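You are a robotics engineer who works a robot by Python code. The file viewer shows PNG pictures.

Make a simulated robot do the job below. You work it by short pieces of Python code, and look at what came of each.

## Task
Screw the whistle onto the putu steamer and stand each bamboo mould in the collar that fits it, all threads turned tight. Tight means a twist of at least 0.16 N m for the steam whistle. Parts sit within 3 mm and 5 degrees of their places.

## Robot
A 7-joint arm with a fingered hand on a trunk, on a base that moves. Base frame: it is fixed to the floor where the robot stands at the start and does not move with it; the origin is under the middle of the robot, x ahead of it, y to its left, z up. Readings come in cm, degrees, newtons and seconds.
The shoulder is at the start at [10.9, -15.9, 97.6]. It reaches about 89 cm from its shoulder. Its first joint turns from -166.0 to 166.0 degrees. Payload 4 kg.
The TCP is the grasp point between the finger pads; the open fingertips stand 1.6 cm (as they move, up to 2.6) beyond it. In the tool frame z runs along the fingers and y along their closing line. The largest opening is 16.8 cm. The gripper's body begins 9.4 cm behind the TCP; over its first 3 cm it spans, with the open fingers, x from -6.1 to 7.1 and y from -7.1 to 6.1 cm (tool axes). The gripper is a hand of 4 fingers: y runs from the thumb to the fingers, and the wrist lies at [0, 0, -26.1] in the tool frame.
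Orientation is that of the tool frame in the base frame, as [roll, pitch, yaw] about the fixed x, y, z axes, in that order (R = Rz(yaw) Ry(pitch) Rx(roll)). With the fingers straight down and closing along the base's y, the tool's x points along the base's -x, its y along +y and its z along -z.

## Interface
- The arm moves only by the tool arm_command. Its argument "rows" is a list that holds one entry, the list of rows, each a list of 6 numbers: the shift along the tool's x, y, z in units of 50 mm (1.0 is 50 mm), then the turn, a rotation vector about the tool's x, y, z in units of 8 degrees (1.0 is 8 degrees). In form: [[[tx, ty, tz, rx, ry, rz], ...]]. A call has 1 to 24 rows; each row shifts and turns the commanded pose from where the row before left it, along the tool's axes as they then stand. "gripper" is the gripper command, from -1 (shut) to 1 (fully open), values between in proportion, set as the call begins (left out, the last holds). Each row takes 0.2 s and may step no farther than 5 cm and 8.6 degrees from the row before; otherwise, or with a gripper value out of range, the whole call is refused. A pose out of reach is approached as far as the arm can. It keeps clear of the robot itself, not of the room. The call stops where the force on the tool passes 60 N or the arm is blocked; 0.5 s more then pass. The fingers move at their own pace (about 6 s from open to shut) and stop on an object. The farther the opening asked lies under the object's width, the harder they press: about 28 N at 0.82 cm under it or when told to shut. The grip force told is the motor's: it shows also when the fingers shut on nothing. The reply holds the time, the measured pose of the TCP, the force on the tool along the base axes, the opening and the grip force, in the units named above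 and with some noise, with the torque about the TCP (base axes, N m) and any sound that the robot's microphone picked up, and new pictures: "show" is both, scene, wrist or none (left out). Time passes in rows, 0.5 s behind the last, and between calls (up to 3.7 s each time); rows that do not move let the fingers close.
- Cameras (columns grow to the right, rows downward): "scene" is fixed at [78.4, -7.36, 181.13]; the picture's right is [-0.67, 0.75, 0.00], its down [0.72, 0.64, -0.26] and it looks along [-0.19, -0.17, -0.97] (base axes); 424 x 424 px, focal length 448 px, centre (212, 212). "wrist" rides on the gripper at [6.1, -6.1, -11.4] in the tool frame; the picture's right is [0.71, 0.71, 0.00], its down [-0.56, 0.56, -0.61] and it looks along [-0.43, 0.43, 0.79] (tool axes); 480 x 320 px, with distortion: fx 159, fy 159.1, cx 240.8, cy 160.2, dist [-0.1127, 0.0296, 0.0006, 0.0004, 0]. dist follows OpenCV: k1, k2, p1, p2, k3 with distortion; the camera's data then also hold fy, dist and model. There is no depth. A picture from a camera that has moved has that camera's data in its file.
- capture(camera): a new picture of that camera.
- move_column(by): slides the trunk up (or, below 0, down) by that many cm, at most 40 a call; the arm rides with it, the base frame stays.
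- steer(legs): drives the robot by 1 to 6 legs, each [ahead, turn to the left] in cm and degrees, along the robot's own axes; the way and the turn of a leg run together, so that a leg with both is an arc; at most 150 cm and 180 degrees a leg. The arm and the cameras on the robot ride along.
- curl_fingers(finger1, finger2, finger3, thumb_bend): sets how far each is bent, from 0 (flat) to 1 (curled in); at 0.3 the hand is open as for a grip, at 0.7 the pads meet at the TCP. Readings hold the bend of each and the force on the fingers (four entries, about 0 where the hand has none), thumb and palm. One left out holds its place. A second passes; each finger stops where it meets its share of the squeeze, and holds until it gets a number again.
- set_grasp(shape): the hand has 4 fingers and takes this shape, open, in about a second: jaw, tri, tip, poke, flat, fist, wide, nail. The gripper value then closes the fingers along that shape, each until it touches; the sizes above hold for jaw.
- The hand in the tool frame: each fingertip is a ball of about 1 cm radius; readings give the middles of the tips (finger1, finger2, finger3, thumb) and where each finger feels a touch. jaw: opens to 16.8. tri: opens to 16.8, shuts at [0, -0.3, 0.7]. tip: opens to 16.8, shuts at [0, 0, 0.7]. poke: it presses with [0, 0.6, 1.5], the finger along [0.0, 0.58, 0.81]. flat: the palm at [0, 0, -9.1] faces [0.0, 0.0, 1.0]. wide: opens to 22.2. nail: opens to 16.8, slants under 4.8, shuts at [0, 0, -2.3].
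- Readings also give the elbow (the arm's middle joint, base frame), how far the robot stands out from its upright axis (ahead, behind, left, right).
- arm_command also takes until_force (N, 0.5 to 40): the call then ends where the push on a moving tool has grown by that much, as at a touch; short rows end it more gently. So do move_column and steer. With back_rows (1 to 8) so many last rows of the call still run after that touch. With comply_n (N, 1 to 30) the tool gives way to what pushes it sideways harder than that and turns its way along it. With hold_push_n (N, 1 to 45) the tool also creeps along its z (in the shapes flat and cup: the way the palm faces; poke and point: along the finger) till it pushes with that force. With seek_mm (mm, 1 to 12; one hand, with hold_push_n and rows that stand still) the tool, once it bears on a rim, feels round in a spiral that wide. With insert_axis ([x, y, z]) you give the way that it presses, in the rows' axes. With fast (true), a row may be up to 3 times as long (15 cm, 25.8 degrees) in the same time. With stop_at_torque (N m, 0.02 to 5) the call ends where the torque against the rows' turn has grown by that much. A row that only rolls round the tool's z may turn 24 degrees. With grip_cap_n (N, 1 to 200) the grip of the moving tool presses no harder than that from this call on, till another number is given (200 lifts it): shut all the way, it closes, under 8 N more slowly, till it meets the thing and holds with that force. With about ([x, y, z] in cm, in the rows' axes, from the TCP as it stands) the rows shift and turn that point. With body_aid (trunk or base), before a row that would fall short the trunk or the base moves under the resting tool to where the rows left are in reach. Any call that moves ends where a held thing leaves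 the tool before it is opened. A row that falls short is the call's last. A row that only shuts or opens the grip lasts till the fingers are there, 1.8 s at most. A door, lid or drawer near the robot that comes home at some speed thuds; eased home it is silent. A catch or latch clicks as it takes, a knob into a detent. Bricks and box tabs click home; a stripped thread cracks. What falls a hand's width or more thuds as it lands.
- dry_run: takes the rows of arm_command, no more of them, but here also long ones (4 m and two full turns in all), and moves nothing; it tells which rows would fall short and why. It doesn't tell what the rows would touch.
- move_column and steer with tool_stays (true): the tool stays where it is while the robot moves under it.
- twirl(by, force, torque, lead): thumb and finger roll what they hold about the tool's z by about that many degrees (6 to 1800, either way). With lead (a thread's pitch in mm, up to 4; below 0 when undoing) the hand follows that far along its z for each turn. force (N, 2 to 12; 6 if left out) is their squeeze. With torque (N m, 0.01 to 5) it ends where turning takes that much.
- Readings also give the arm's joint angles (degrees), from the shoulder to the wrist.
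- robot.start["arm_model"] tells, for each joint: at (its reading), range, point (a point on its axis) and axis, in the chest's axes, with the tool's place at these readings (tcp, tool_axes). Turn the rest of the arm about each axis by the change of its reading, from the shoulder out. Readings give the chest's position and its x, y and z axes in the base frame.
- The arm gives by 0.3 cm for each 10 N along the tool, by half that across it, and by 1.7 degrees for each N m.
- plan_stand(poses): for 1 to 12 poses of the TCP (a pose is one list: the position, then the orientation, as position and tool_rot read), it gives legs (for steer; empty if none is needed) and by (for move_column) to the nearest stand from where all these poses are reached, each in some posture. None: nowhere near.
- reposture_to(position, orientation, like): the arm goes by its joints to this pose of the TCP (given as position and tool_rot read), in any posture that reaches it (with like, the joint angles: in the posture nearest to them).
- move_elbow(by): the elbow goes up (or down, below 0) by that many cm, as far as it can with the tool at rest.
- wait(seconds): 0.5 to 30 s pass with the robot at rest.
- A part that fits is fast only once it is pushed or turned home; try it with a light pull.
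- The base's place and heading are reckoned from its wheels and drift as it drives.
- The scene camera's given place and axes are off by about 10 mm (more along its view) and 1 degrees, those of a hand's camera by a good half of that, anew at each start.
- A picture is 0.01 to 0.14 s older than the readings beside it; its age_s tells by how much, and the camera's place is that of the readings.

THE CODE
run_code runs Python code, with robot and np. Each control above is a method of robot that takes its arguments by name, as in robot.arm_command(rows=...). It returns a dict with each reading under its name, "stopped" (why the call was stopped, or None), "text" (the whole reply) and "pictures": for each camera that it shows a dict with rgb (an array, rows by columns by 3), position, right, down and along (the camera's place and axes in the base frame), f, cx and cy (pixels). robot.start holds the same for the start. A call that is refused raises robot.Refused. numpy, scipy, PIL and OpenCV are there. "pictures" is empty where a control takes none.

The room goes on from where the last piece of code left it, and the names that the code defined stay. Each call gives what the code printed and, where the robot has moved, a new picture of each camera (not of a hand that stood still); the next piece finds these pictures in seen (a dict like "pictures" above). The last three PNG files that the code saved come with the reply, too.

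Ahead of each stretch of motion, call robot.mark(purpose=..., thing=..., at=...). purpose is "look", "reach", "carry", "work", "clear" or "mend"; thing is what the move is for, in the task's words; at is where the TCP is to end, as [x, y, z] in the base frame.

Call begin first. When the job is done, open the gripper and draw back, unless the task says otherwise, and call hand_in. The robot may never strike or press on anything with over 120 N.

Request:
begin()

```text
The code runs in /workdir/runs/start0.
time: 0.0
position: [34.17, -18.12, 109.16]
tool_rot: [-179.9, 0.1, 180.0]
ft_force: [0.2, 0.1, -0.1]
moment: [0.0, -0.03, -0.01]
opening: 16.81
gripper_force: 0.0
shape: jaw
bend: [0.3, 0.3, 0.3, 0.3]
finger forces: [0.0, 0.0, 0.0, 0.0, 0.0, 0.0]
fingertips: [[9.34, -0.11, 0.64], [-0.04, 9.28, 0.67], [-9.38, 0.01, 0.73], [0.0, -9.33, 0.64]]
joint angles: [73.0, -54.8, -16.2, 106.2, -42.5, 90.0, -65.7]
elbow: [7.21, -14.59, 131.71]
trunk travel left (down, up): [-53.9, 5.1]
robot x, y, heading: [-0.23, 0.18, -0.1]
stands out: [44.6, 25.5, 26.7, 28.7]
chest position: [0.03, 0.08, 105.59]
chest axes: [[1.0, 0.0, 0.0], [0.0, 1.0, 0.0], [0.0, 0.0, 1.0]]
at 0 s; pictures: scene, wrist
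```

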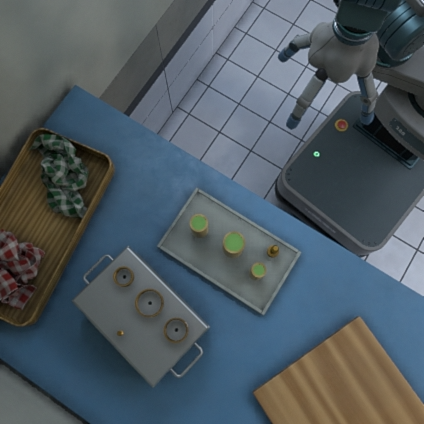

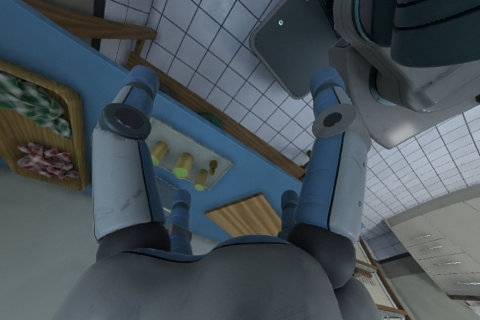

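```python
import cv2, json
from PIL import Image
s=robot.start
print(s.keys())
for k,v in s.items():
    if k not in('pictures','text'): print(k,v)
for c,p in s['pictures'].items():
    print(c,{k:v for k,v in p.items() if k!='rgb'})
def save(a,name,box=None,z=4):
    im=Image.fromarray(np.asarray(a).astype(np.uint8))
    if box: im=im.crop(box)
    im=im.resize((int(im.width*z),int(im.height*z)),Image.BICUBIC); im.save(name)
sc=s['pictures']['scene']['rgb']
save(sc,'a.png',(150,180,310,320),6)
save(sc,'b.png',(60,235,220,395),6)
save(s['pictures']['wrist']['rgb'],'c.png',(130,110,260,220),7)
```

```text
dict_keys(['stopped', 'text', 'time', 'position', 'tool_rot', 'ft_force', 'moment', 'opening', 'gripper_force', 'shape', 'bend', 'finger forces', 'fingertips', 'joint angles', 'elbow', 'trunk travel left (down, up)', 'robot x, y, heading', 'stands out', 'chest position', 'chest axes', 'pictures', 'arm_model'])
stopped None
time 0.0
position [34.17, -18.12, 109.16]
tool_rot [-179.9, 0.1, 180.0]
ft_force [0.2, 0.1, -0.1]
moment [0.0, -0.03, -0.01]
opening 16.81
gripper_force 0.0
shape jaw
bend [0.3, 0.3, 0.3, 0.3]
finger forces [0.0, 0.0, 0.0, 0.0, 0.0, 0.0]
fingertips [[9.34, -0.11, 0.64], [-0.04, 9.28, 0.67], [-9.38, 0.01, 0.73], [0.0, -9.33, 0.64]]
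joint angles [73.0, -54.8, -16.2, 106.2, -42.5, 90.0, -65.7]
elbow [7.21, -14.59, 131.71]
trunk travel left (down, up) [-53.9, 5.1]
robot x, y, heading [-0.23, 0.18, -0.1]
stands out [44.6, 25.5, 26.7, 28.7]
chest position [0.03, 0.08, 105.59]
chest axes [[1.0, 0.0, 0.0], [0.0, 1.0, 0.0], [0.0, 0.0, 1.0]]
arm_model {'at': [72.97, -54.82, -16.19, 106.22, -42.49, 89.97, -65.65], 'range': [[-164.0, 164.0], [-135.0, 135.0], [-84.0, 118.0], [2.0, 147.0], [-84.0, 84.0], [-115.0, 115.0], [-172.0, 172.0]], 'point': [[6.0, 0.0, -15.97], [10.86, -15.87, -7.97], [10.86, -15.87, 0.01], [7.2, -14.66, 26.2], [27.3, -21.25, 29.78], [34.12, -18.16, 29.78], [34.12, -18.16, 22.78]], 'axis': [[0.0, 0.0, -1.0], [0.0, 0.0, -1.0], [0.3114, 0.9503, 0.0], [0.3114, 0.9503, 0.0], [-0.0005, 0.0001, -1.0], [-0.4123, 0.9111, 0.0003], [-0.0001, 0.0003, -1.0]], 'slides': [False, False, False, False, False, False, False], 'tcp': [34.12, -18.16, 3.7], 'tool_axes': [[-1.0, 0.0, 0.0001], [0.0, 1.0, 0.0003], [-0.0001, 0.0003, -1.0]]}
scene {'position': array([ 78.4 ,  -7.36, 181.13]), 'right': array([-0.6658,  0.7462,  0.    ]), 'down': array([ 0.7203,  0.6427, -0.2611]), 'along': array([-0.1948, -0.1738, -0.9653]), 'f': 447.6, 'cx': 212.0, 'cy': 212.0, 'age_s': 0.106}
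wrist {'position': array([ 28.08, -24.25, 120.68]), 'right': array([-7.065e-01,  7.077e-01,  6.000e-04]), 'down': array([0.5588, 0.5573, 0.6141]), 'along': array([ 0.4343,  0.4343, -0.7892]), 'f': 159.0, 'cx': 240.8, 'cy': 160.2, 'fy': 159.1, 'dist': array([-0.1127,  0.0296,  0.0006,  0.0004,  0.    ]), 'model': 'radial', 'age_s': 0.092}
at 0 s; pictures: a.png, b.png, c.png
```

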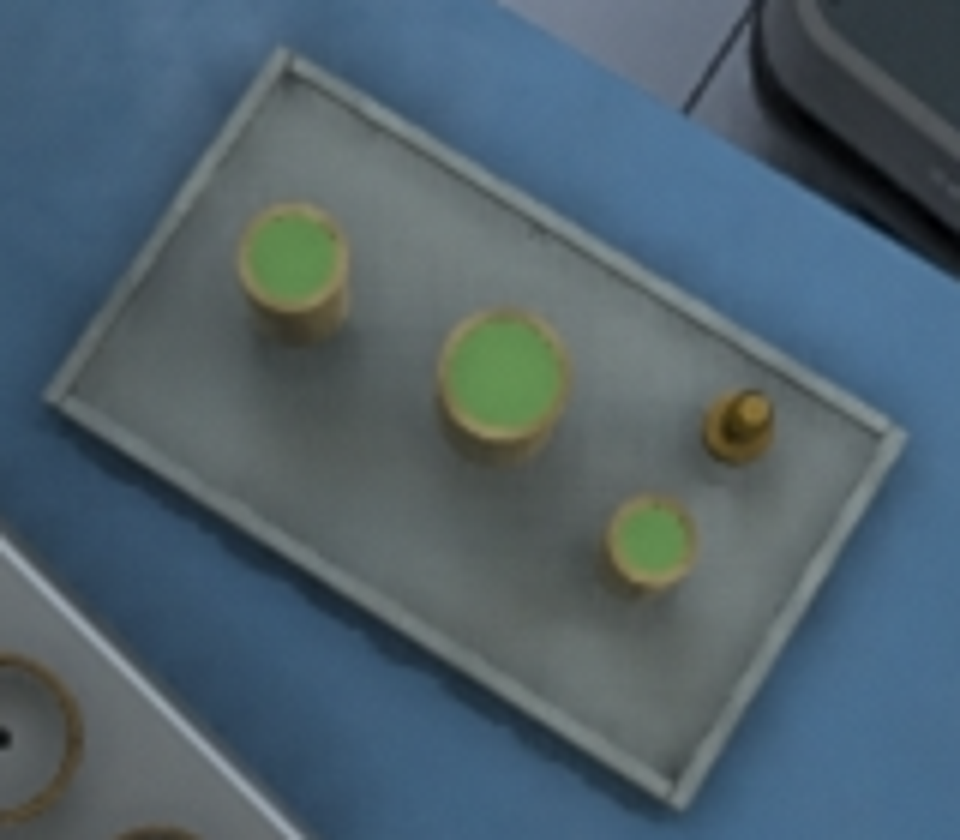

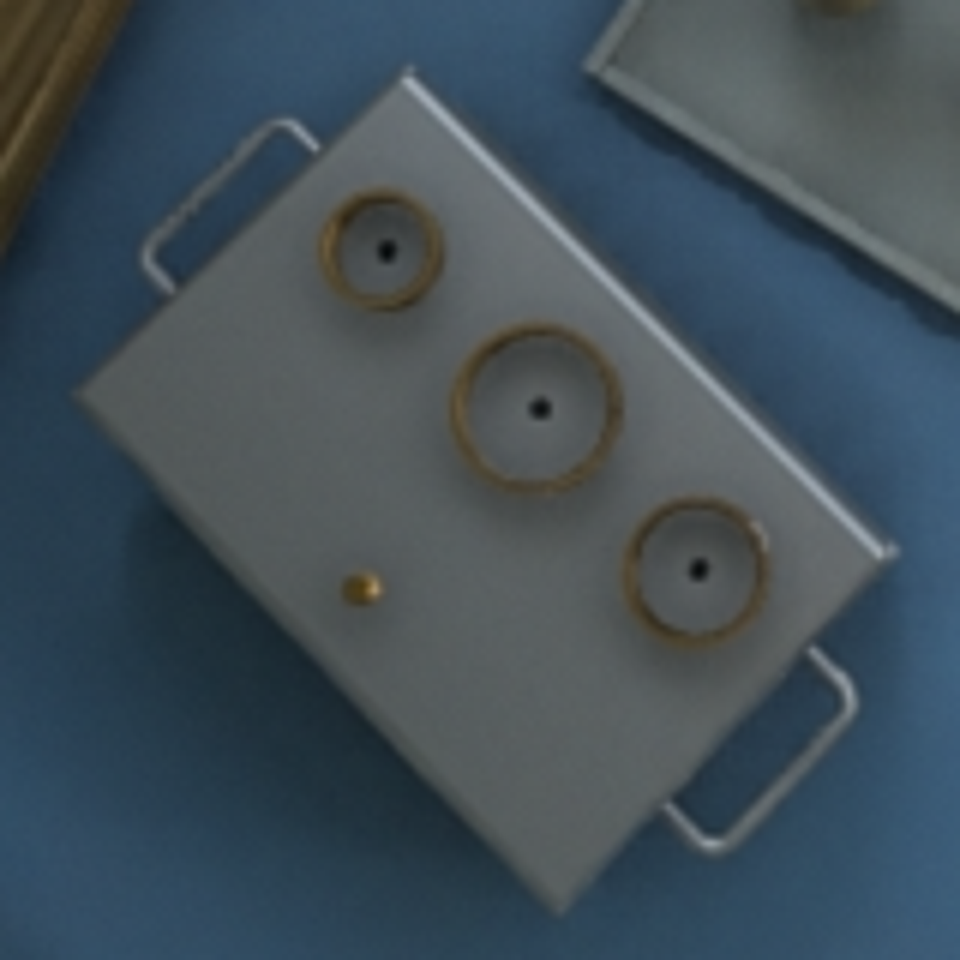

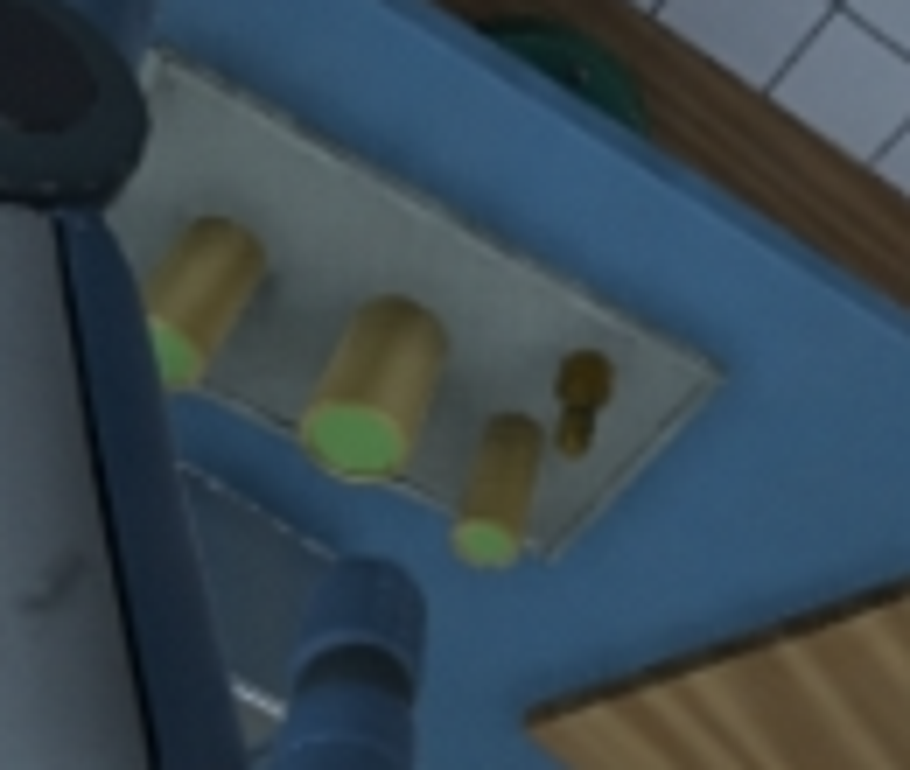

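```python
from scipy.spatial.transform import Rotation as Rot
def cap(c,n=6):
    acc=None
    for i in range(n):
        r=robot.capture(camera=c); p=r['pictures'][c]
        acc=p['rgb'].astype(float) if acc is None else acc+p['rgb']
    p=dict(p); p['rgb']=acc/n; p['r']={k:v for k,v in r.items() if k!='pictures'}
    return p
def ray(p,u,v):
    if 'dist' in p:
        K=np.array([[p['f'],0,p['cx']],[0,p['fy'],p['cy']],[0,0,1]])
        x,y=cv2.undistortPointsIter(np.array([[[u,v]]],float),K,np.array(p['dist'],float),None,None,(3,100,1e-9))[0,0]
    else: x,y=(u-p['cx'])/p['f'],(v-p['cy'])/p['f']
    d=x*np.array(p['right'])+y*np.array(p['down'])+np.array(p['along'])
    return np.array(p['position'],float),d/np.linalg.norm(d)
def proj(p,X):
    X=np.atleast_2d(np.array(X,float))-p['position']
    x=X@p['right']/(X@p['along']); y=X@p['down']/(X@p['along'])
    if 'dist' in p:
        k1,k2,p1,p2,k3=p['dist']; r2=x*x+y*y; k=1+k1*r2+k2*r2*r2+k3*r2**3
        x,y=x*k+2*p1*x*y+p2*(r2+2*x*x), y*k+p1*(r2+2*y*y)+2*p2*x*y
    return np.c_[p['f']*x+p['cx'],p.get('fy',p['f'])*y+p['cy']]
def atz(p,u,v,z):
    o,d=ray(p,u,v); return o+d*(z-o[2])/d[2]
def tri(*obs):
    A=np.zeros((3,3));b=np.zeros(3);rs=[ray(*o) for o in obs]
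    for o,d in rs:
        M=np.eye(3)-np.outer(d,d);A+=M;b+=M@o
    X=np.linalg.solve(A,b)
    return X,[round(float(np.linalg.norm(np.cross(X-o,d))),2) for o,d in rs]
np.set_printoptions(precision=2,suppress=True)
S0=cap('scene',8); W0=cap('wrist',8)
print(S0['r'])
def up(p,name,box,z=8,g=1.0):
    a=np.clip(255*(p['rgb']/255.)**g,0,255); save(a,name,box,z)
# zoomed pixel -> image coordinate (pixel centre at integer)
def zp(x,y,box,z): return box[0]+x/z-0.5, box[1]+y/z-0.5
A=((150,180),6);C=((130,110),7)
for n,a,c in [('big',(504,375),(354,437)),('small',(652,541),(487,541)),('whtop',(755,408),(572,445)),('whbase',(738,428),(585,378)),('trayc1',(904,433),(722,375)),('trayc2',(285,47),(157,50)),('trayc3',(680,808),(548,562))]:
    print(n,tri((S0,*zp(*a,*A)),(W0,*zp(*c,*C))))
up(S0,'a.png',(255,235,295,275),20,0.7); up(S0,'b.png',(100,313,140,353),20,0.7); up(W0,'c.png',(190,150,230,195),20,0.7)
```

```text
{'stopped': None, 'text': 'taken', 'taken': ''}
big (array([ 61.33, -15.87,  87.93]), [0.51, 0.51])
small (array([62.35, -8.34, 87.99]), [0.35, 0.35])
whtop (array([56.11, -8.71, 86.94]), [0.33, 0.33])
whbase (array([56.1 , -8.78, 82.64]), [0.32, 0.32])
trayc1 (array([52.02, -4.17, 82.04]), [0.19, 0.19])
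trayc2 (array([ 56.14, -30.86,  81.62]), [0.99, 0.99])
trayc3 (array([68.05, -1.66, 81.5 ]), [0.11, 0.11])
at 0 s; pictures: a.png, b.png, c.png
```

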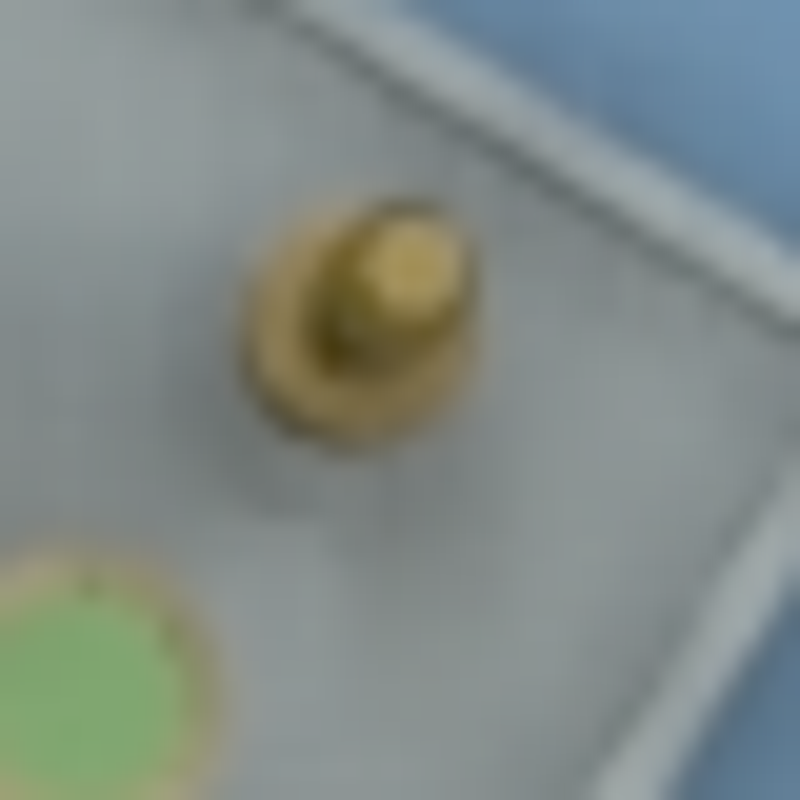

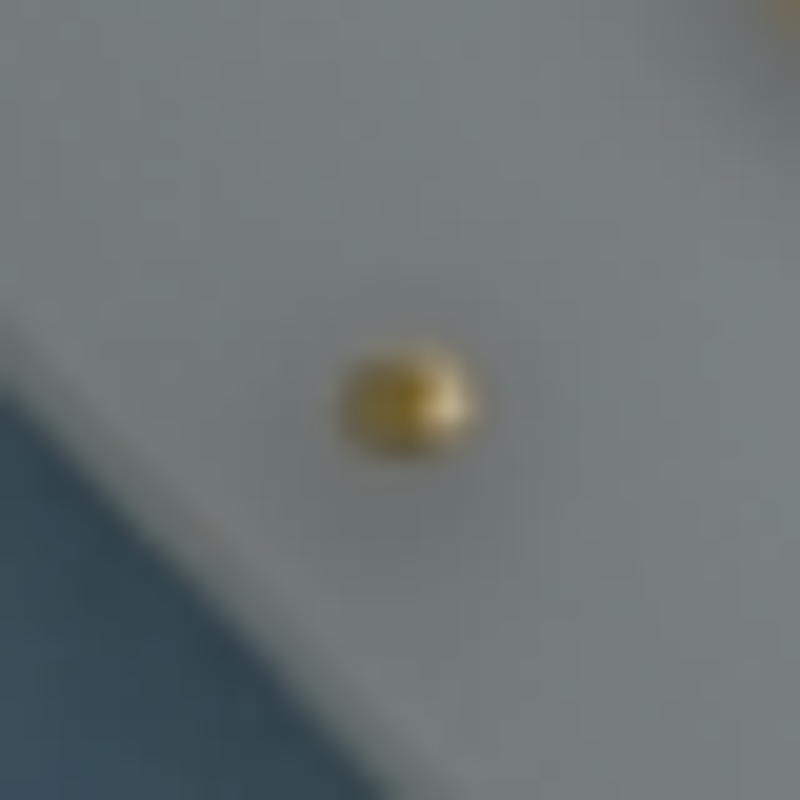

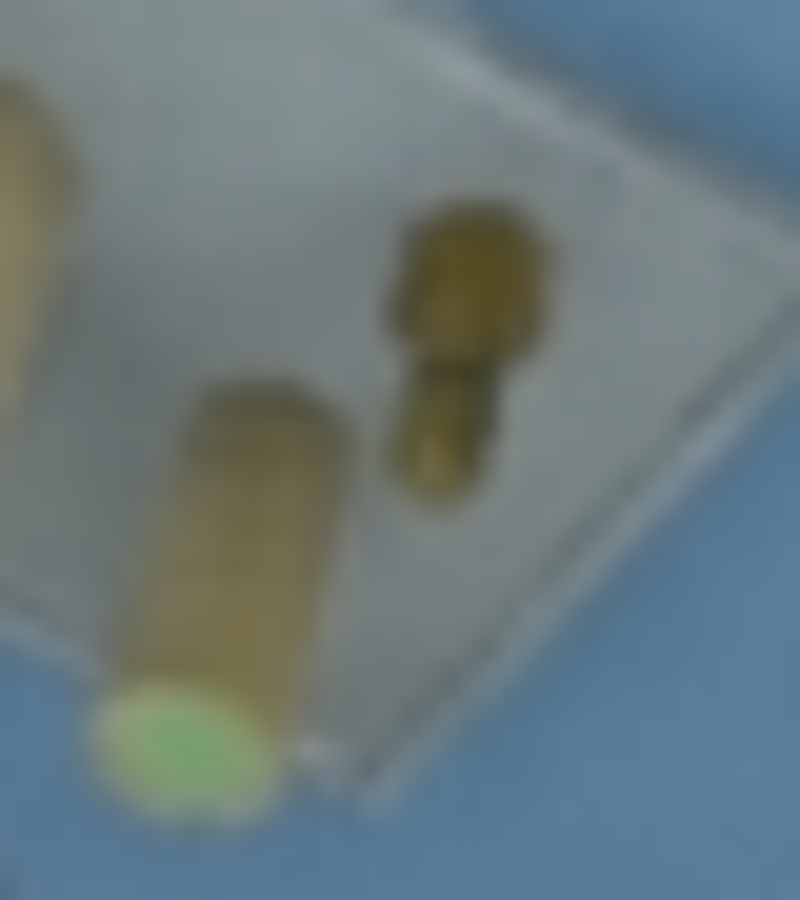

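```python
up(S0,'a.png',(250,0,424,280),4,0.7); up(W0,'b.png',(0,0,480,320),3,0.7)
for uv in [(77,86),(200,161),(300,222),(423,297)]: print('edge',atz(S0,*uv,80.5))
for uv in [(276,186),(362,255)]: print('base',atz(S0,*uv,25),atz(S0,*uv,10))
B=((60,235),6)
for n,b in [('c_small',(386,251)),('c_big',(540,408)),('c_mid',(699,570)),('stud',(362,588)),('k1',(410,68)),('k2',(898,551)),('k3',(560,915)),('k4',(72,394))]:
    print(n,atz(S0,*zp(*b,*B),90),atz(S0,*zp(*b,*B),94))
print('mid',atz(S0,*zp(293,256,*A),88))
P=[[56.1,-8.8,83.5],[90.2,-20.6,94],[90.2,-20.6,103],[61.3,-15.9,87],[62.3,-8.3,87],[63.5,-24.5,87],[81,-27,107],[81,-12,107],[81,-20,97]]
for yaw in (180,135,-135):
    print(yaw,robot.plan_stand(poses=[p+[180,0,yaw] for p in P]))
```

```text
edge [ 56.2  -72.78  80.5 ]
edge [ 50.54 -36.08  80.5 ]
edge [46.32 -8.68 80.5 ]
edge [41.53 22.39 80.5 ]
base [ 23.87 -24.52  25.  ] [ 18.63 -26.17  10.  ]
base [23.42 14.4  25.  ] [18.14 16.49 10.  ]
c_small [ 82.02 -28.12  90.  ] [ 81.86 -27.21  94.  ]
c_big [ 82.32 -20.61  90.  ] [ 82.15 -20.03  94.  ]
c_mid [ 82.62 -13.1   90.  ] [ 82.43 -12.85  94.  ]
stud [ 90.39 -20.95  90.  ] [ 89.86 -20.35  94.  ]
k1 [ 77.   -31.93  90.  ] [ 77.06 -30.85  94.  ]
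k2 [77.82 -8.63 90.  ] [77.84 -8.57 94.  ]
k3 [93.33 -9.17 90.  ] [92.67 -9.09 94.  ]
k4 [ 92.39 -32.58  90.  ] [ 91.77 -31.48  94.  ]
mid [ 63.24 -24.81  88.  ]
180 {'stopped': None, 'text': 'legs: [[0.0, -36.9], [37.5, 0.0], [0.0, 66.9]]\nby: 0.0', 'legs': [[0.0, -36.9], [37.5, 0.0], [0.0, 66.9]], 'by': 0.0, 'pictures': {}}
135 {'stopped': None, 'text': 'legs: [[0.0, -36.9], [37.5, 0.0], [0.0, 66.9]]\nby: 0.0', 'legs': [[0.0, -36.9], [37.5, 0.0], [0.0, 66.9]], 'by': 0.0, 'pictures': {}}
-135 {'stopped': None, 'text': 'legs: [[0.0, -36.9], [37.5, 0.0], [0.0, 66.9]]\nby: 0.0', 'legs': [[0.0, -36.9], [37.5, 0.0], [0.0, 66.9]], 'by': 0.0, 'pictures': {}}
at 0 s; pictures: scene, wrist, a.png, b.png
```

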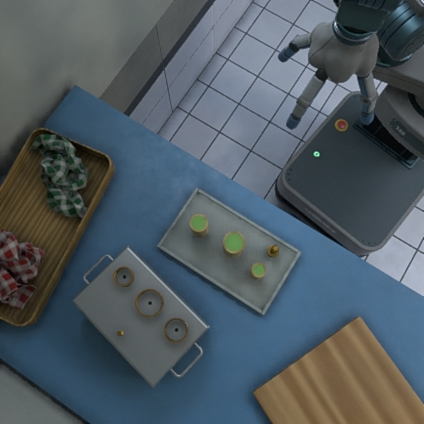

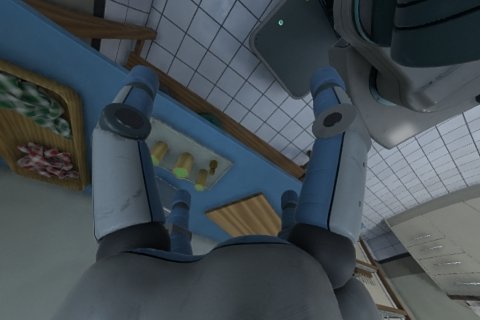

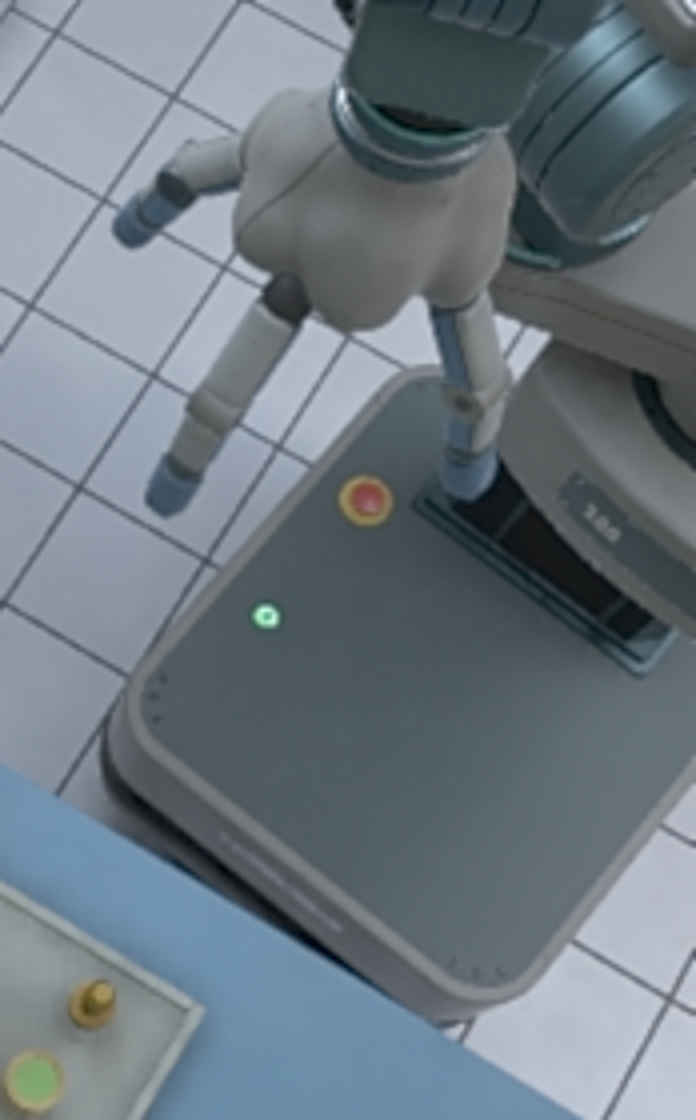

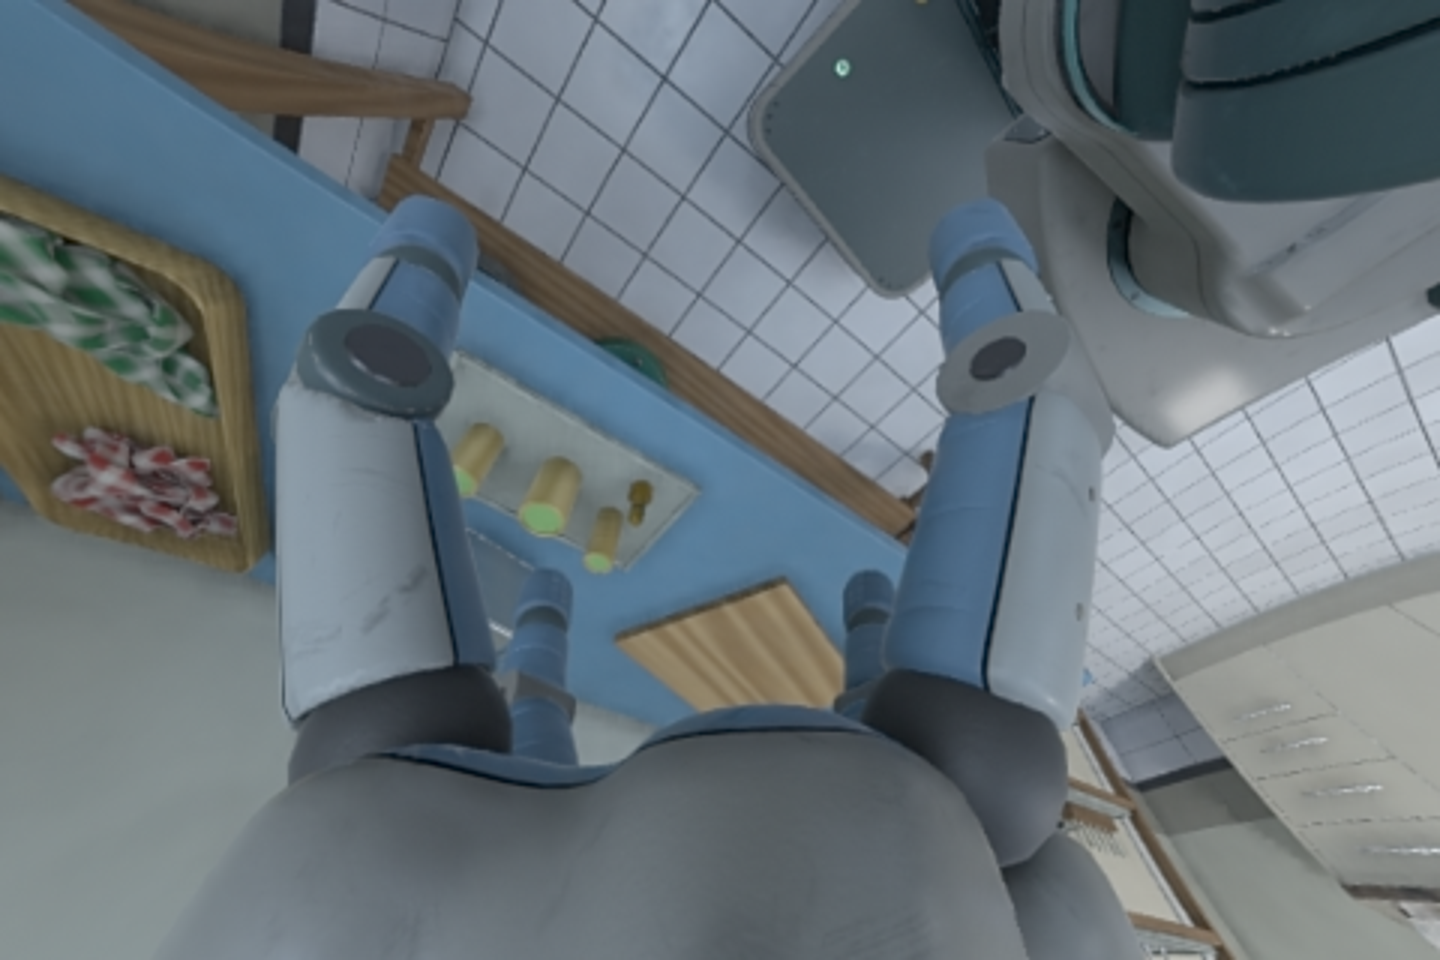

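```python
F=((0,0),3)
print('foot',atz(W0,*zp(466,100,*F),0), 'foot2',atz(W0,*zp(930,455,*F),0))
for z in (15,20,25,30,35):
    print(z,atz(W0,*zp(392,155,*F),z),atz(W0,*zp(670,345,*F),z),atz(W0,*zp(915,513,*F),z))
print('base corners',tri((S0,*zp(265,616,(250,0),4)),(W0,*zp(842,68,*F))))
for uv in [(755,125),(890,295)]: print(atz(W0,*zp(*uv,*F),27))
for uv in [(112,770),(450,1020),(135,720),(480,1000)]: print(atz(S0,*zp(*uv,(250,0),4),27))
am=robot.start['arm_model']
AT=np.array(am['at']);RG=np.array(am['range']);PT=np.array(am['point']);AX=np.array(am['axis'])
def fk(q,pts=False):
    R=np.eye(3);t=np.zeros(3);L=[]
    for i in range(7):
        L.append(R@PT[i]+t)
        Ri=Rot.from_rotvec(AX[i]/np.linalg.norm(AX[i])*np.radians(q[i]-AT[i])).as_matrix()
        t=t+R@(PT[i]-Ri@PT[i]);R=R@Ri
    p=R@np.array(am['tcp'])+t; Rt=R@np.array(am['tool_axes']).T
    return (p,Rt,np.array(L)) if pts else (p,Rt)
from scipy.optimize import least_squares
def RM(e): return Rot.from_euler('xyz',e,degrees=True).as_matrix()
def ik(p,R,base=(0,0,0),cz=105.59,q0=AT):
    Rb=RM([0,0,base[2]]);pl=Rb.T@(np.array(p)-[base[0],base[1],cz]);Rl=Rb.T@R
    def f(q):
        a,b=fk(q);return np.r_[a-pl,np.degrees(Rot.from_matrix(b@Rl.T).as_rotvec()),0.002*(q-q0)]
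    r=least_squares(f,np.clip(q0,RG[:,0]+.1,RG[:,1]-.1),bounds=(RG[:,0],RG[:,1]))
    return r.x,np.linalg.norm(r.fun[:6])
for base in [(15,0,0),(18,0,0),(20,0,0),(20,-10,9),(22,-15,9),(23,-20,9)]:
    print(base)
    for p in [[90.2,-20.6,94],[90.2,-20.6,100],[82,-28,105],[56.1,-8.8,83]]:
        q,e=ik(p,RM([180,0,140]),base);print('  ',p,q.round(0),round(e,2))
```

```text
foot [ 60.93 -67.63   0.  ] foot2 [41.27 80.26  0.  ]
15 [ 74.77 -68.91  15.  ] [66.6  -3.34 15.  ] [53.9 83.  15. ]
20 [ 72.56 -66.8   20.  ] [64.78 -4.33 20.  ] [52.68 77.92 20.  ]
25 [ 70.35 -64.68  25.  ] [62.95 -5.32 25.  ] [51.46 72.85 25.  ]
30 [ 68.14 -62.57  30.  ] [61.13 -6.31 30.  ] [50.24 67.78 30.  ]
35 [ 65.93 -60.46  35.  ] [59.31 -7.3  35.  ] [49.02 62.7  35.  ]
base corners (array([ 12.4 , -19.33,  43.34]), [0.7, 0.7])
[ 23.69 -21.39  27.  ]
[23.97 17.56 27.  ]
[ 25.97 -22.44  27.  ]
[23.99 14.01 27.  ]
[ 20.89 -23.92  27.  ]
[20.83 14.91 27.  ]
(15, 0, 0)
   [90.2, -20.6, 94] [ 17.  -0.  67.  15.   0.  97. -67.] 1.94
   [90.2, -20.6, 100] [ 17.  -0.  62.  15.   0. 102. -67.] 3.6
   [82, -28, 105] [ 25.  -0.  55.  15.   0. 109. -75.] 1.16
   [56.1, -8.8, 83] [ 63. -75.  12. 134.  -0.  35. -38.] 0.0
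(18, 0, 0)
   [90.2, -20.6, 94] [ 26. -11.  59.  29.  -0.  91. -65.] 0.01
   [90.2, -20.6, 100] [ 17.  -0.  61.  15.   0. 104. -67.] 1.14
   [82, -28, 105] [ 37. -15.  44.  34.   0. 101. -72.] 0.01
   [56.1, -8.8, 83] [ 64. -78.   7. 140.  -0.  33. -36.] 0.0
(20, 0, 0)
   [90.2, -20.6, 94] [ 34. -21.  52.  43.  -0.  85. -63.] 0.0
   [90.2, -20.6, 100] [ 26. -10.  54.  28.   0.  98. -65.] 0.01
   [82, -28, 105] [ 43. -22.  38.  45.   0.  97. -71.] 0.0
   [56.1, -8.8, 83] [ 64. -79.   4. 144.  -0.  32. -35.] 0.0
(20, -10, 9)
   [90.2, -20.6, 94] [ 40. -27.  46.  54.  -0.  80. -54.] 0.0
   [90.2, -20.6, 100] [ 35. -21.  45.  44.  -0.  92. -55.] 0.01
   [82, -28, 105] [ 43. -20.  26.  64. -11.  90. -53.] 0.01
   [56.1, -8.8, 83] [ 61. -86.   5. 143.  -0.  32. -16.] 0.0
(22, -15, 9)
   [90.2, -20.6, 94] [ 41. -34.  40.  64.  -0.  76. -47.] 0.0
   [90.2, -20.6, 100] [ 37. -30.  38.  56.  -0.  87. -48.] 0.0
   [82, -28, 105] [ 58. -45.  26.  64. -16.  90. -39.] 0.0
   [56.1, -8.8, 83] [ 60. -97.   7. 140.  -0.  33.  -4.] 0.0
(23, -20, 9)
   [90.2, -20.6, 94] [ 38. -38.  37.  68.  -0.  74. -42.] 0.0
   [90.2, -20.6, 100] [ 35. -33.  35.  60.  -0.  85. -43.] 0.0
   [82, -28, 105] [ 49. -42.  18.  76.  -0.  86. -48.] 0.0
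   [56.1, -8.8, 83] [  58. -104.   12.  134.   -0.   35.    4.] 0.0
at 0 s; pictures: none, as the robot has not moved
```

```python
print(tri((S0,*zp(510,418,(250,0),4)),(W0,*zp(990,160,*F))))
for z in (70,75,80,85,90):
    print(z,'S',atz(S0,*zp(510,418,(250,0),4),z),atz(S0,*zp(580,550,(250,0),4),z),atz(S0,*zp(690,640,(250,0),4),z),'W',atz(W0,*zp(990,160,*F),z),atz(W0,*zp(1165,445,*F),z))
for base in [(18,0,0),(20,0,0),(22,0,0)]:
  for cz in (105.6,110.5):
    print(base,cz)
    for p in [[90.2,-20.6,94],[90.2,-20.6,102],[82,-28,105],[56.1,-8.8,83],[56.1,-8.8,98]]:
        q,e=ik(p,RM([180,0,140]),base,cz);print('  ',p,q.round(0),round(e,2))
up(W0,'b.png',(300,0,480,170),5,0.8);up(S0,'a.png',(340,0,424,180),6,0.7)
```

```text
(array([ 18.05, -13.07,  91.5 ]), [0.66, 0.66])
70 S [  2.77 -13.99  70.  ] [ 7.62 -4.62 70.  ] [ 8.05  4.64 70.  ] W [11.62 -5.67 70.  ] [ 8.43 42.06 70.  ]
75 S [  6.18 -13.69  75.  ] [10.8  -4.74 75.  ] [11.22  4.1  75.  ] W [13.25 -7.51 75.  ] [10.37 35.52 75.  ]
80 S [  9.58 -13.39  80.  ] [13.99 -4.86 80.  ] [14.38  3.56 80.  ] W [14.87 -9.34 80.  ] [12.3  28.98 80.  ]
85 S [ 12.98 -13.09  85.  ] [17.17 -4.99 85.  ] [17.55  3.02 85.  ] W [ 16.49 -11.17  85.  ] [14.24 22.44 85.  ]
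90 S [ 16.38 -12.79  90.  ] [20.36 -5.11 90.  ] [20.71  2.48 90.  ] W [ 18.12 -13.01  90.  ] [16.18 15.89 90.  ]
(18, 0, 0) 105.6
   [90.2, -20.6, 94] [ 26. -11.  59.  29.  -0.  91. -65.] 0.01
   [90.2, -20.6, 102] [ 17.  -0.  59.  15.   0. 105. -67.] 1.83
   [82, -28, 105] [ 37. -15.  44.  34.   0. 101. -72.] 0.01
   [56.1, -8.8, 83] [ 64. -78.   7. 140.  -0.  33. -36.] 0.0
   [56.1, -8.8, 98] [ 58. -70. -17. 129.  -0.  67. -37.] 0.0
(18, 0, 0) 110.5
   [90.2, -20.6, 94] [ 31. -17.  60.  39.  -0.  82. -63.] 0.0
   [90.2, -20.6, 102] [ 18.  -0.  63.  16.   0. 101. -67.] 0.23
   [82, -28, 105] [ 43. -21.  42.  48. -14.  90. -58.] 0.0
   [56.1, -8.8, 83] [ 69. -83.  20. 137.   0.  23. -36.] 0.0
   [56.1, -8.8, 98] [ 59. -72. -12. 135.  -0.  56. -37.] 0.0
(20, 0, 0) 105.6
   [90.2, -20.6, 94] [ 34. -21.  52.  43.  -0.  85. -63.] 0.0
   [90.2, -20.6, 102] [ 18.  -1.  58.  16.   0. 106. -68.] 0.22
   [82, -28, 105] [ 43. -23.  38.  45.   0.  97. -71.] 0.0
   [56.1, -8.8, 83] [ 64. -79.   4. 144.  -0.  32. -35.] 0.0
   [56.1, -8.8, 98] [ 58. -72. -21. 133.  -0.  68. -36.] 0.0
(20, 0, 0) 110.5
   [90.2, -20.6, 94] [ 37. -25.  54.  49.  -0.  77. -62.] 0.0
   [90.2, -20.6, 102] [ 27. -11.  50.  40.  -7.  90. -59.] 0.01
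   [82, -28, 105] [ 48. -29.  37.  56.  -0.  87. -69.] 0.0
   [56.1, -8.8, 83] [ 70. -86.  18. 140.   0.  22. -34.] 0.0
   [56.1, -8.8, 98] [ 59. -73. -16. 139.  -0.  57. -36.] 0.0
(22, 0, 0) 105.6
   [90.2, -20.6, 94] [ 39. -27.  46.  53.  -0.  81. -62.] 0.0
   [90.2, -20.6, 102] [ 31. -17.  46.  37.   0.  97. -64.] 0.01
   [82, -28, 105] [ 48. -28.  33.  53.  -0.  94. -70.] 0.0
   [56.1, -8.8, 83] [ 66. -83.   2. 147.  -0.  31. -33.] 0.0
   [56.1, -8.8, 98] [ 59. -74. -25. 136.  -0.  69. -35.] 0.0
(22, 0, 0) 110.5
   [90.2, -20.6, 94] [ 41. -30.  49.  58.  -0.  73. -61.] 0.0
   [90.2, -20.6, 102] [ 37. -24.  46.  48.  -0.  86. -62.] 0.0
   [82, -28, 105] [ 51. -32.  33.  63.  -0.  84. -69.] 0.0
   [56.1, -8.8, 83] [ 72. -89.  16. 144.   0.  20. -33.] 0.0
   [56.1, -8.8, 98] [ 60. -75. -20. 143.  -0.  58. -34.] 0.0
at 0 s; pictures: b.png, a.png
```

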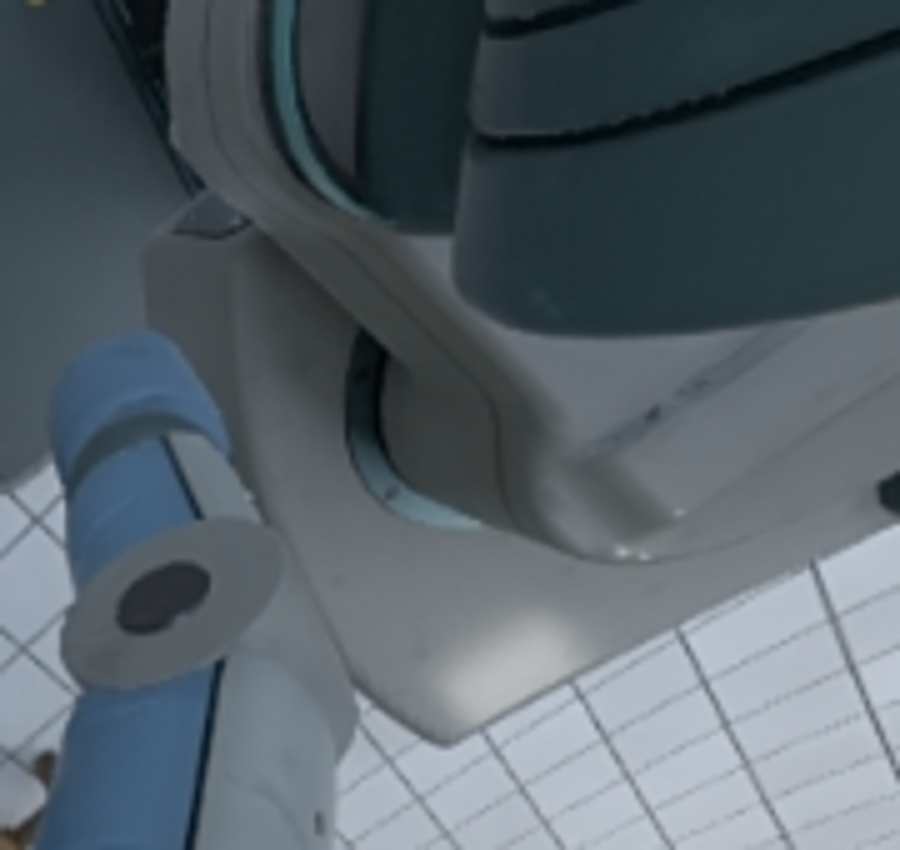

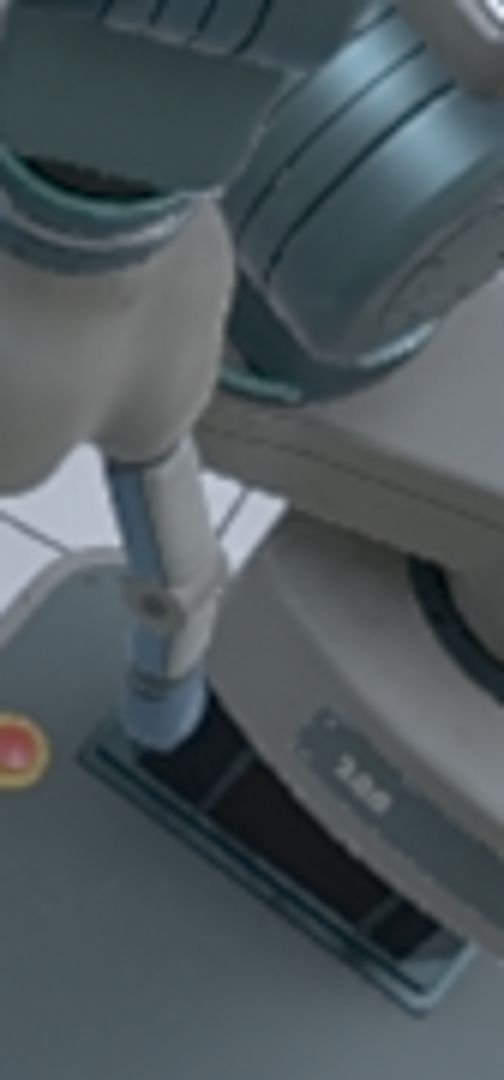

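```python
robot.mark(purpose='reach',thing='steam whistle',at=[56.1,-8.8,83])
r=robot.move_column(by=4.5); print(r['text'])
r=robot.steer(legs=[[21,0]]); print(r['text'])
S1=cap('scene',6); W1=cap('wrist',8)
up(W1,'a.png',(0,0,480,320),3,0.7)
```

```text
time: 1.1
position: [34.07, -18.21, 113.55]
tool_rot: [-180.0, 0.1, 180.0]
ft_force: [0.0, 0.2, -0.1]
moment: [0.03, -0.01, 0.02]
opening: 16.81
gripper_force: 0.0
shape: jaw
bend: [0.3, 0.3, 0.3, 0.3]
finger forces: [0.1, 0.1, 0.0, 0.0, 0.0, 0.0]
fingertips: [[9.34, -0.11, 0.64], [-0.04, 9.28, 0.67], [-9.38, 0.01, 0.73], [0.0, -9.33, 0.64]]
joint angles: [72.8, -54.4, -16.3, 106.4, -42.6, 89.9, -65.8]
elbow: [7.35, -14.58, 136.19]
trunk travel left (down, up): [-58.4, 0.6]
robot x, y, heading: [-0.23, 0.18, -0.1]
stands out: [44.6, 25.5, 26.7, 28.7]
chest position: [-0.1, -0.05, 109.97]
chest axes: [[1.0, 0.0, 0.0], [0.0, 1.0, 0.0001], [0.0, -0.0001, 1.0]]
time: 3.0
position: [54.76, -18.28, 113.72]
tool_rot: [-179.9, 0.1, 180.0]
ft_force: [-0.4, 0.1, 0.1]
moment: [-0.02, 0.04, 0.03]
opening: 16.81
gripper_force: 0.1
shape: jaw
bend: [0.3, 0.3, 0.3, 0.3]
finger forces: [0.0, 0.0, 0.0, 0.1, 0.0, 0.0]
fingertips: [[9.34, -0.11, 0.64], [-0.04, 9.28, 0.67], [-9.38, 0.01, 0.73], [0.0, -9.33, 0.64]]
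joint angles: [72.8, -54.5, -16.3, 106.4, -42.5, 90.0, -65.7]
elbow: [27.84, -14.51, 135.99]
trunk travel left (down, up): [-58.5, 0.5]
robot x, y, heading: [20.63, 0.13, 0.1]
stands out: [44.7, 25.5, 26.7, 28.7]
chest position: [20.67, 0.03, 109.97]
chest axes: [[1.0, 0.0, -0.0006], [0.0, 1.0, 0.0001], [0.0006, -0.0001, 1.0]]
at 3 s; pictures: scene, wrist, a.png
```

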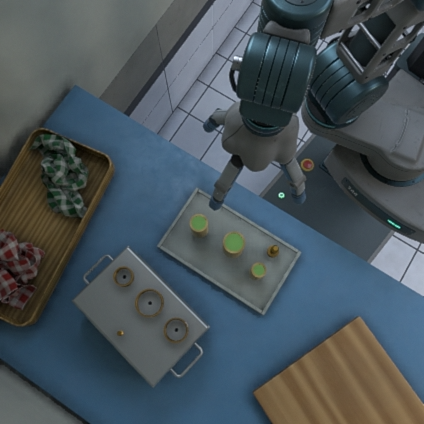

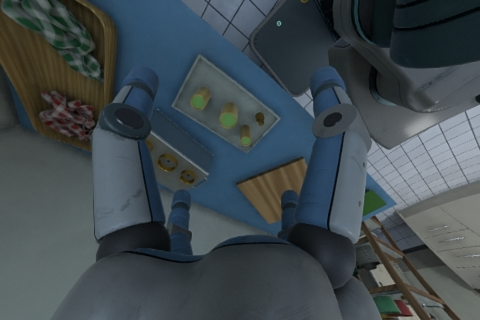

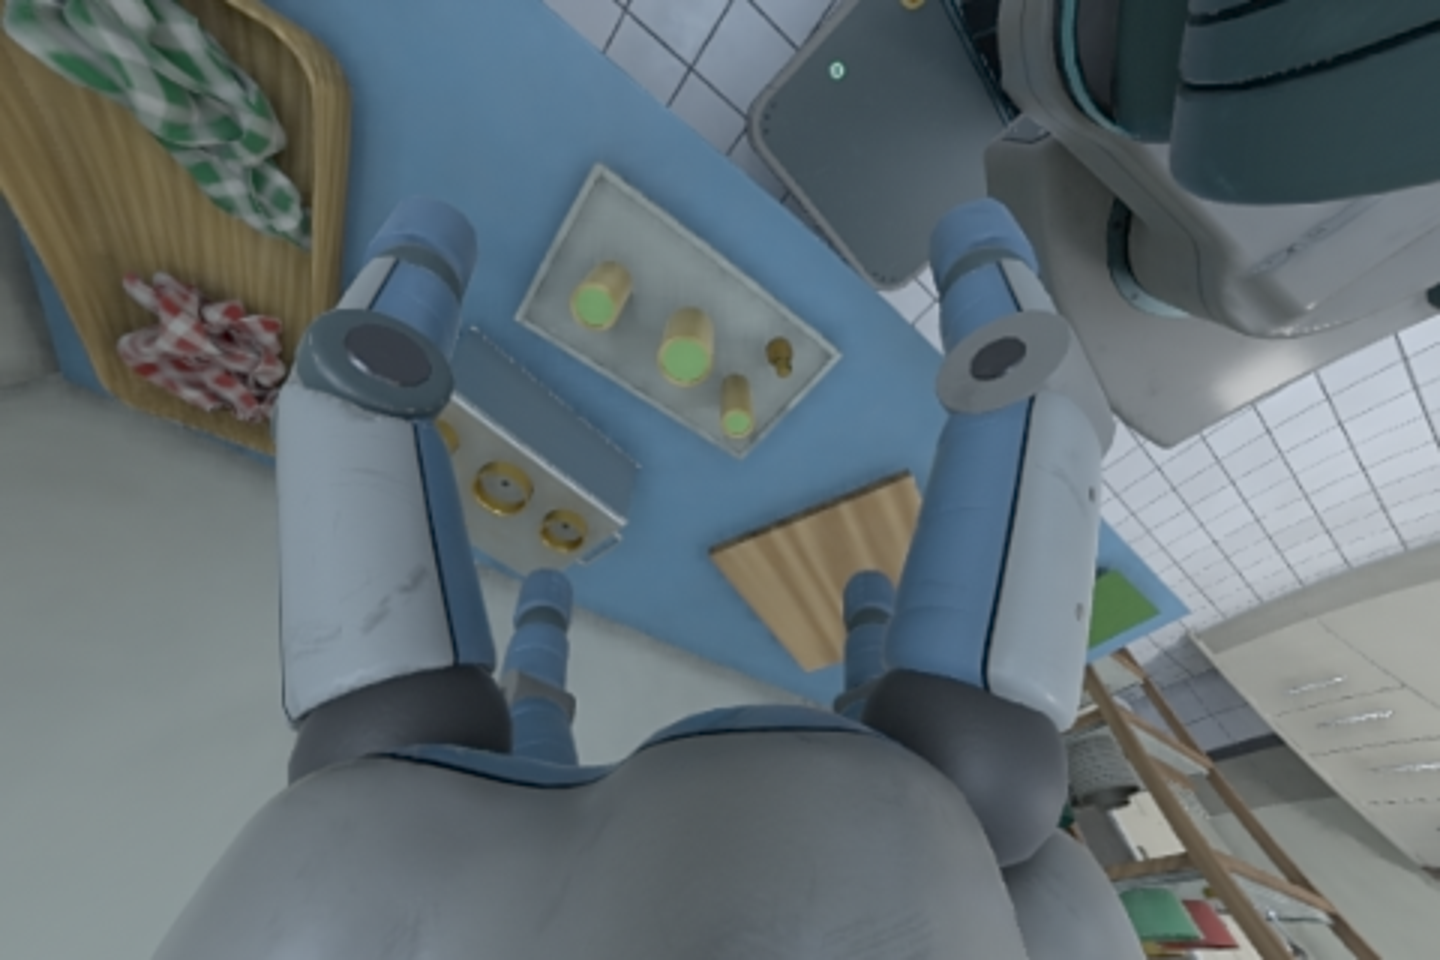

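```python
up(W1,'a.png',(165,45,290,160),8,0.7); up(W1,'b.png',(135,100,225,200),10,0.7)
for i in range(3):
    p=robot.capture(camera='wrist')['pictures']['wrist']; print({k:np.round(v,4).tolist() for k,v in p.items() if k in('position','right','down','along')})
print({k:np.round(v,4).tolist() for k,v in W1.items() if k in('position','right','down','along')})
print({k:np.round(v,4).tolist() for k,v in W0.items() if k in('position','right','down','along')})
```

```text
{'position': [48.7, -24.28, 125.28], 'right': [-0.7066, 0.7076, 0.0015], 'down': [0.5589, 0.5569, 0.6144], 'along': [0.4339, 0.435, -0.7889]}
{'position': [48.7, -24.28, 125.28], 'right': [-0.7066, 0.7076, 0.0015], 'down': [0.5589, 0.5569, 0.6144], 'along': [0.4339, 0.435, -0.7889]}
{'position': [48.7, -24.28, 125.28], 'right': [-0.7066, 0.7076, 0.0015], 'down': [0.5589, 0.5569, 0.6144], 'along': [0.4339, 0.435, -0.7889]}
{'position': [48.7, -24.28, 125.28], 'right': [-0.7066, 0.7076, 0.0015], 'down': [0.5589, 0.5569, 0.6144], 'along': [0.4339, 0.435, -0.7889]}
{'position': [28.08, -24.25, 120.68], 'right': [-0.7065, 0.7077, 0.0006], 'down': [0.5588, 0.5573, 0.6141], 'along': [0.4343, 0.4343, -0.7892]}
at 3 s; pictures: a.png, b.png
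```

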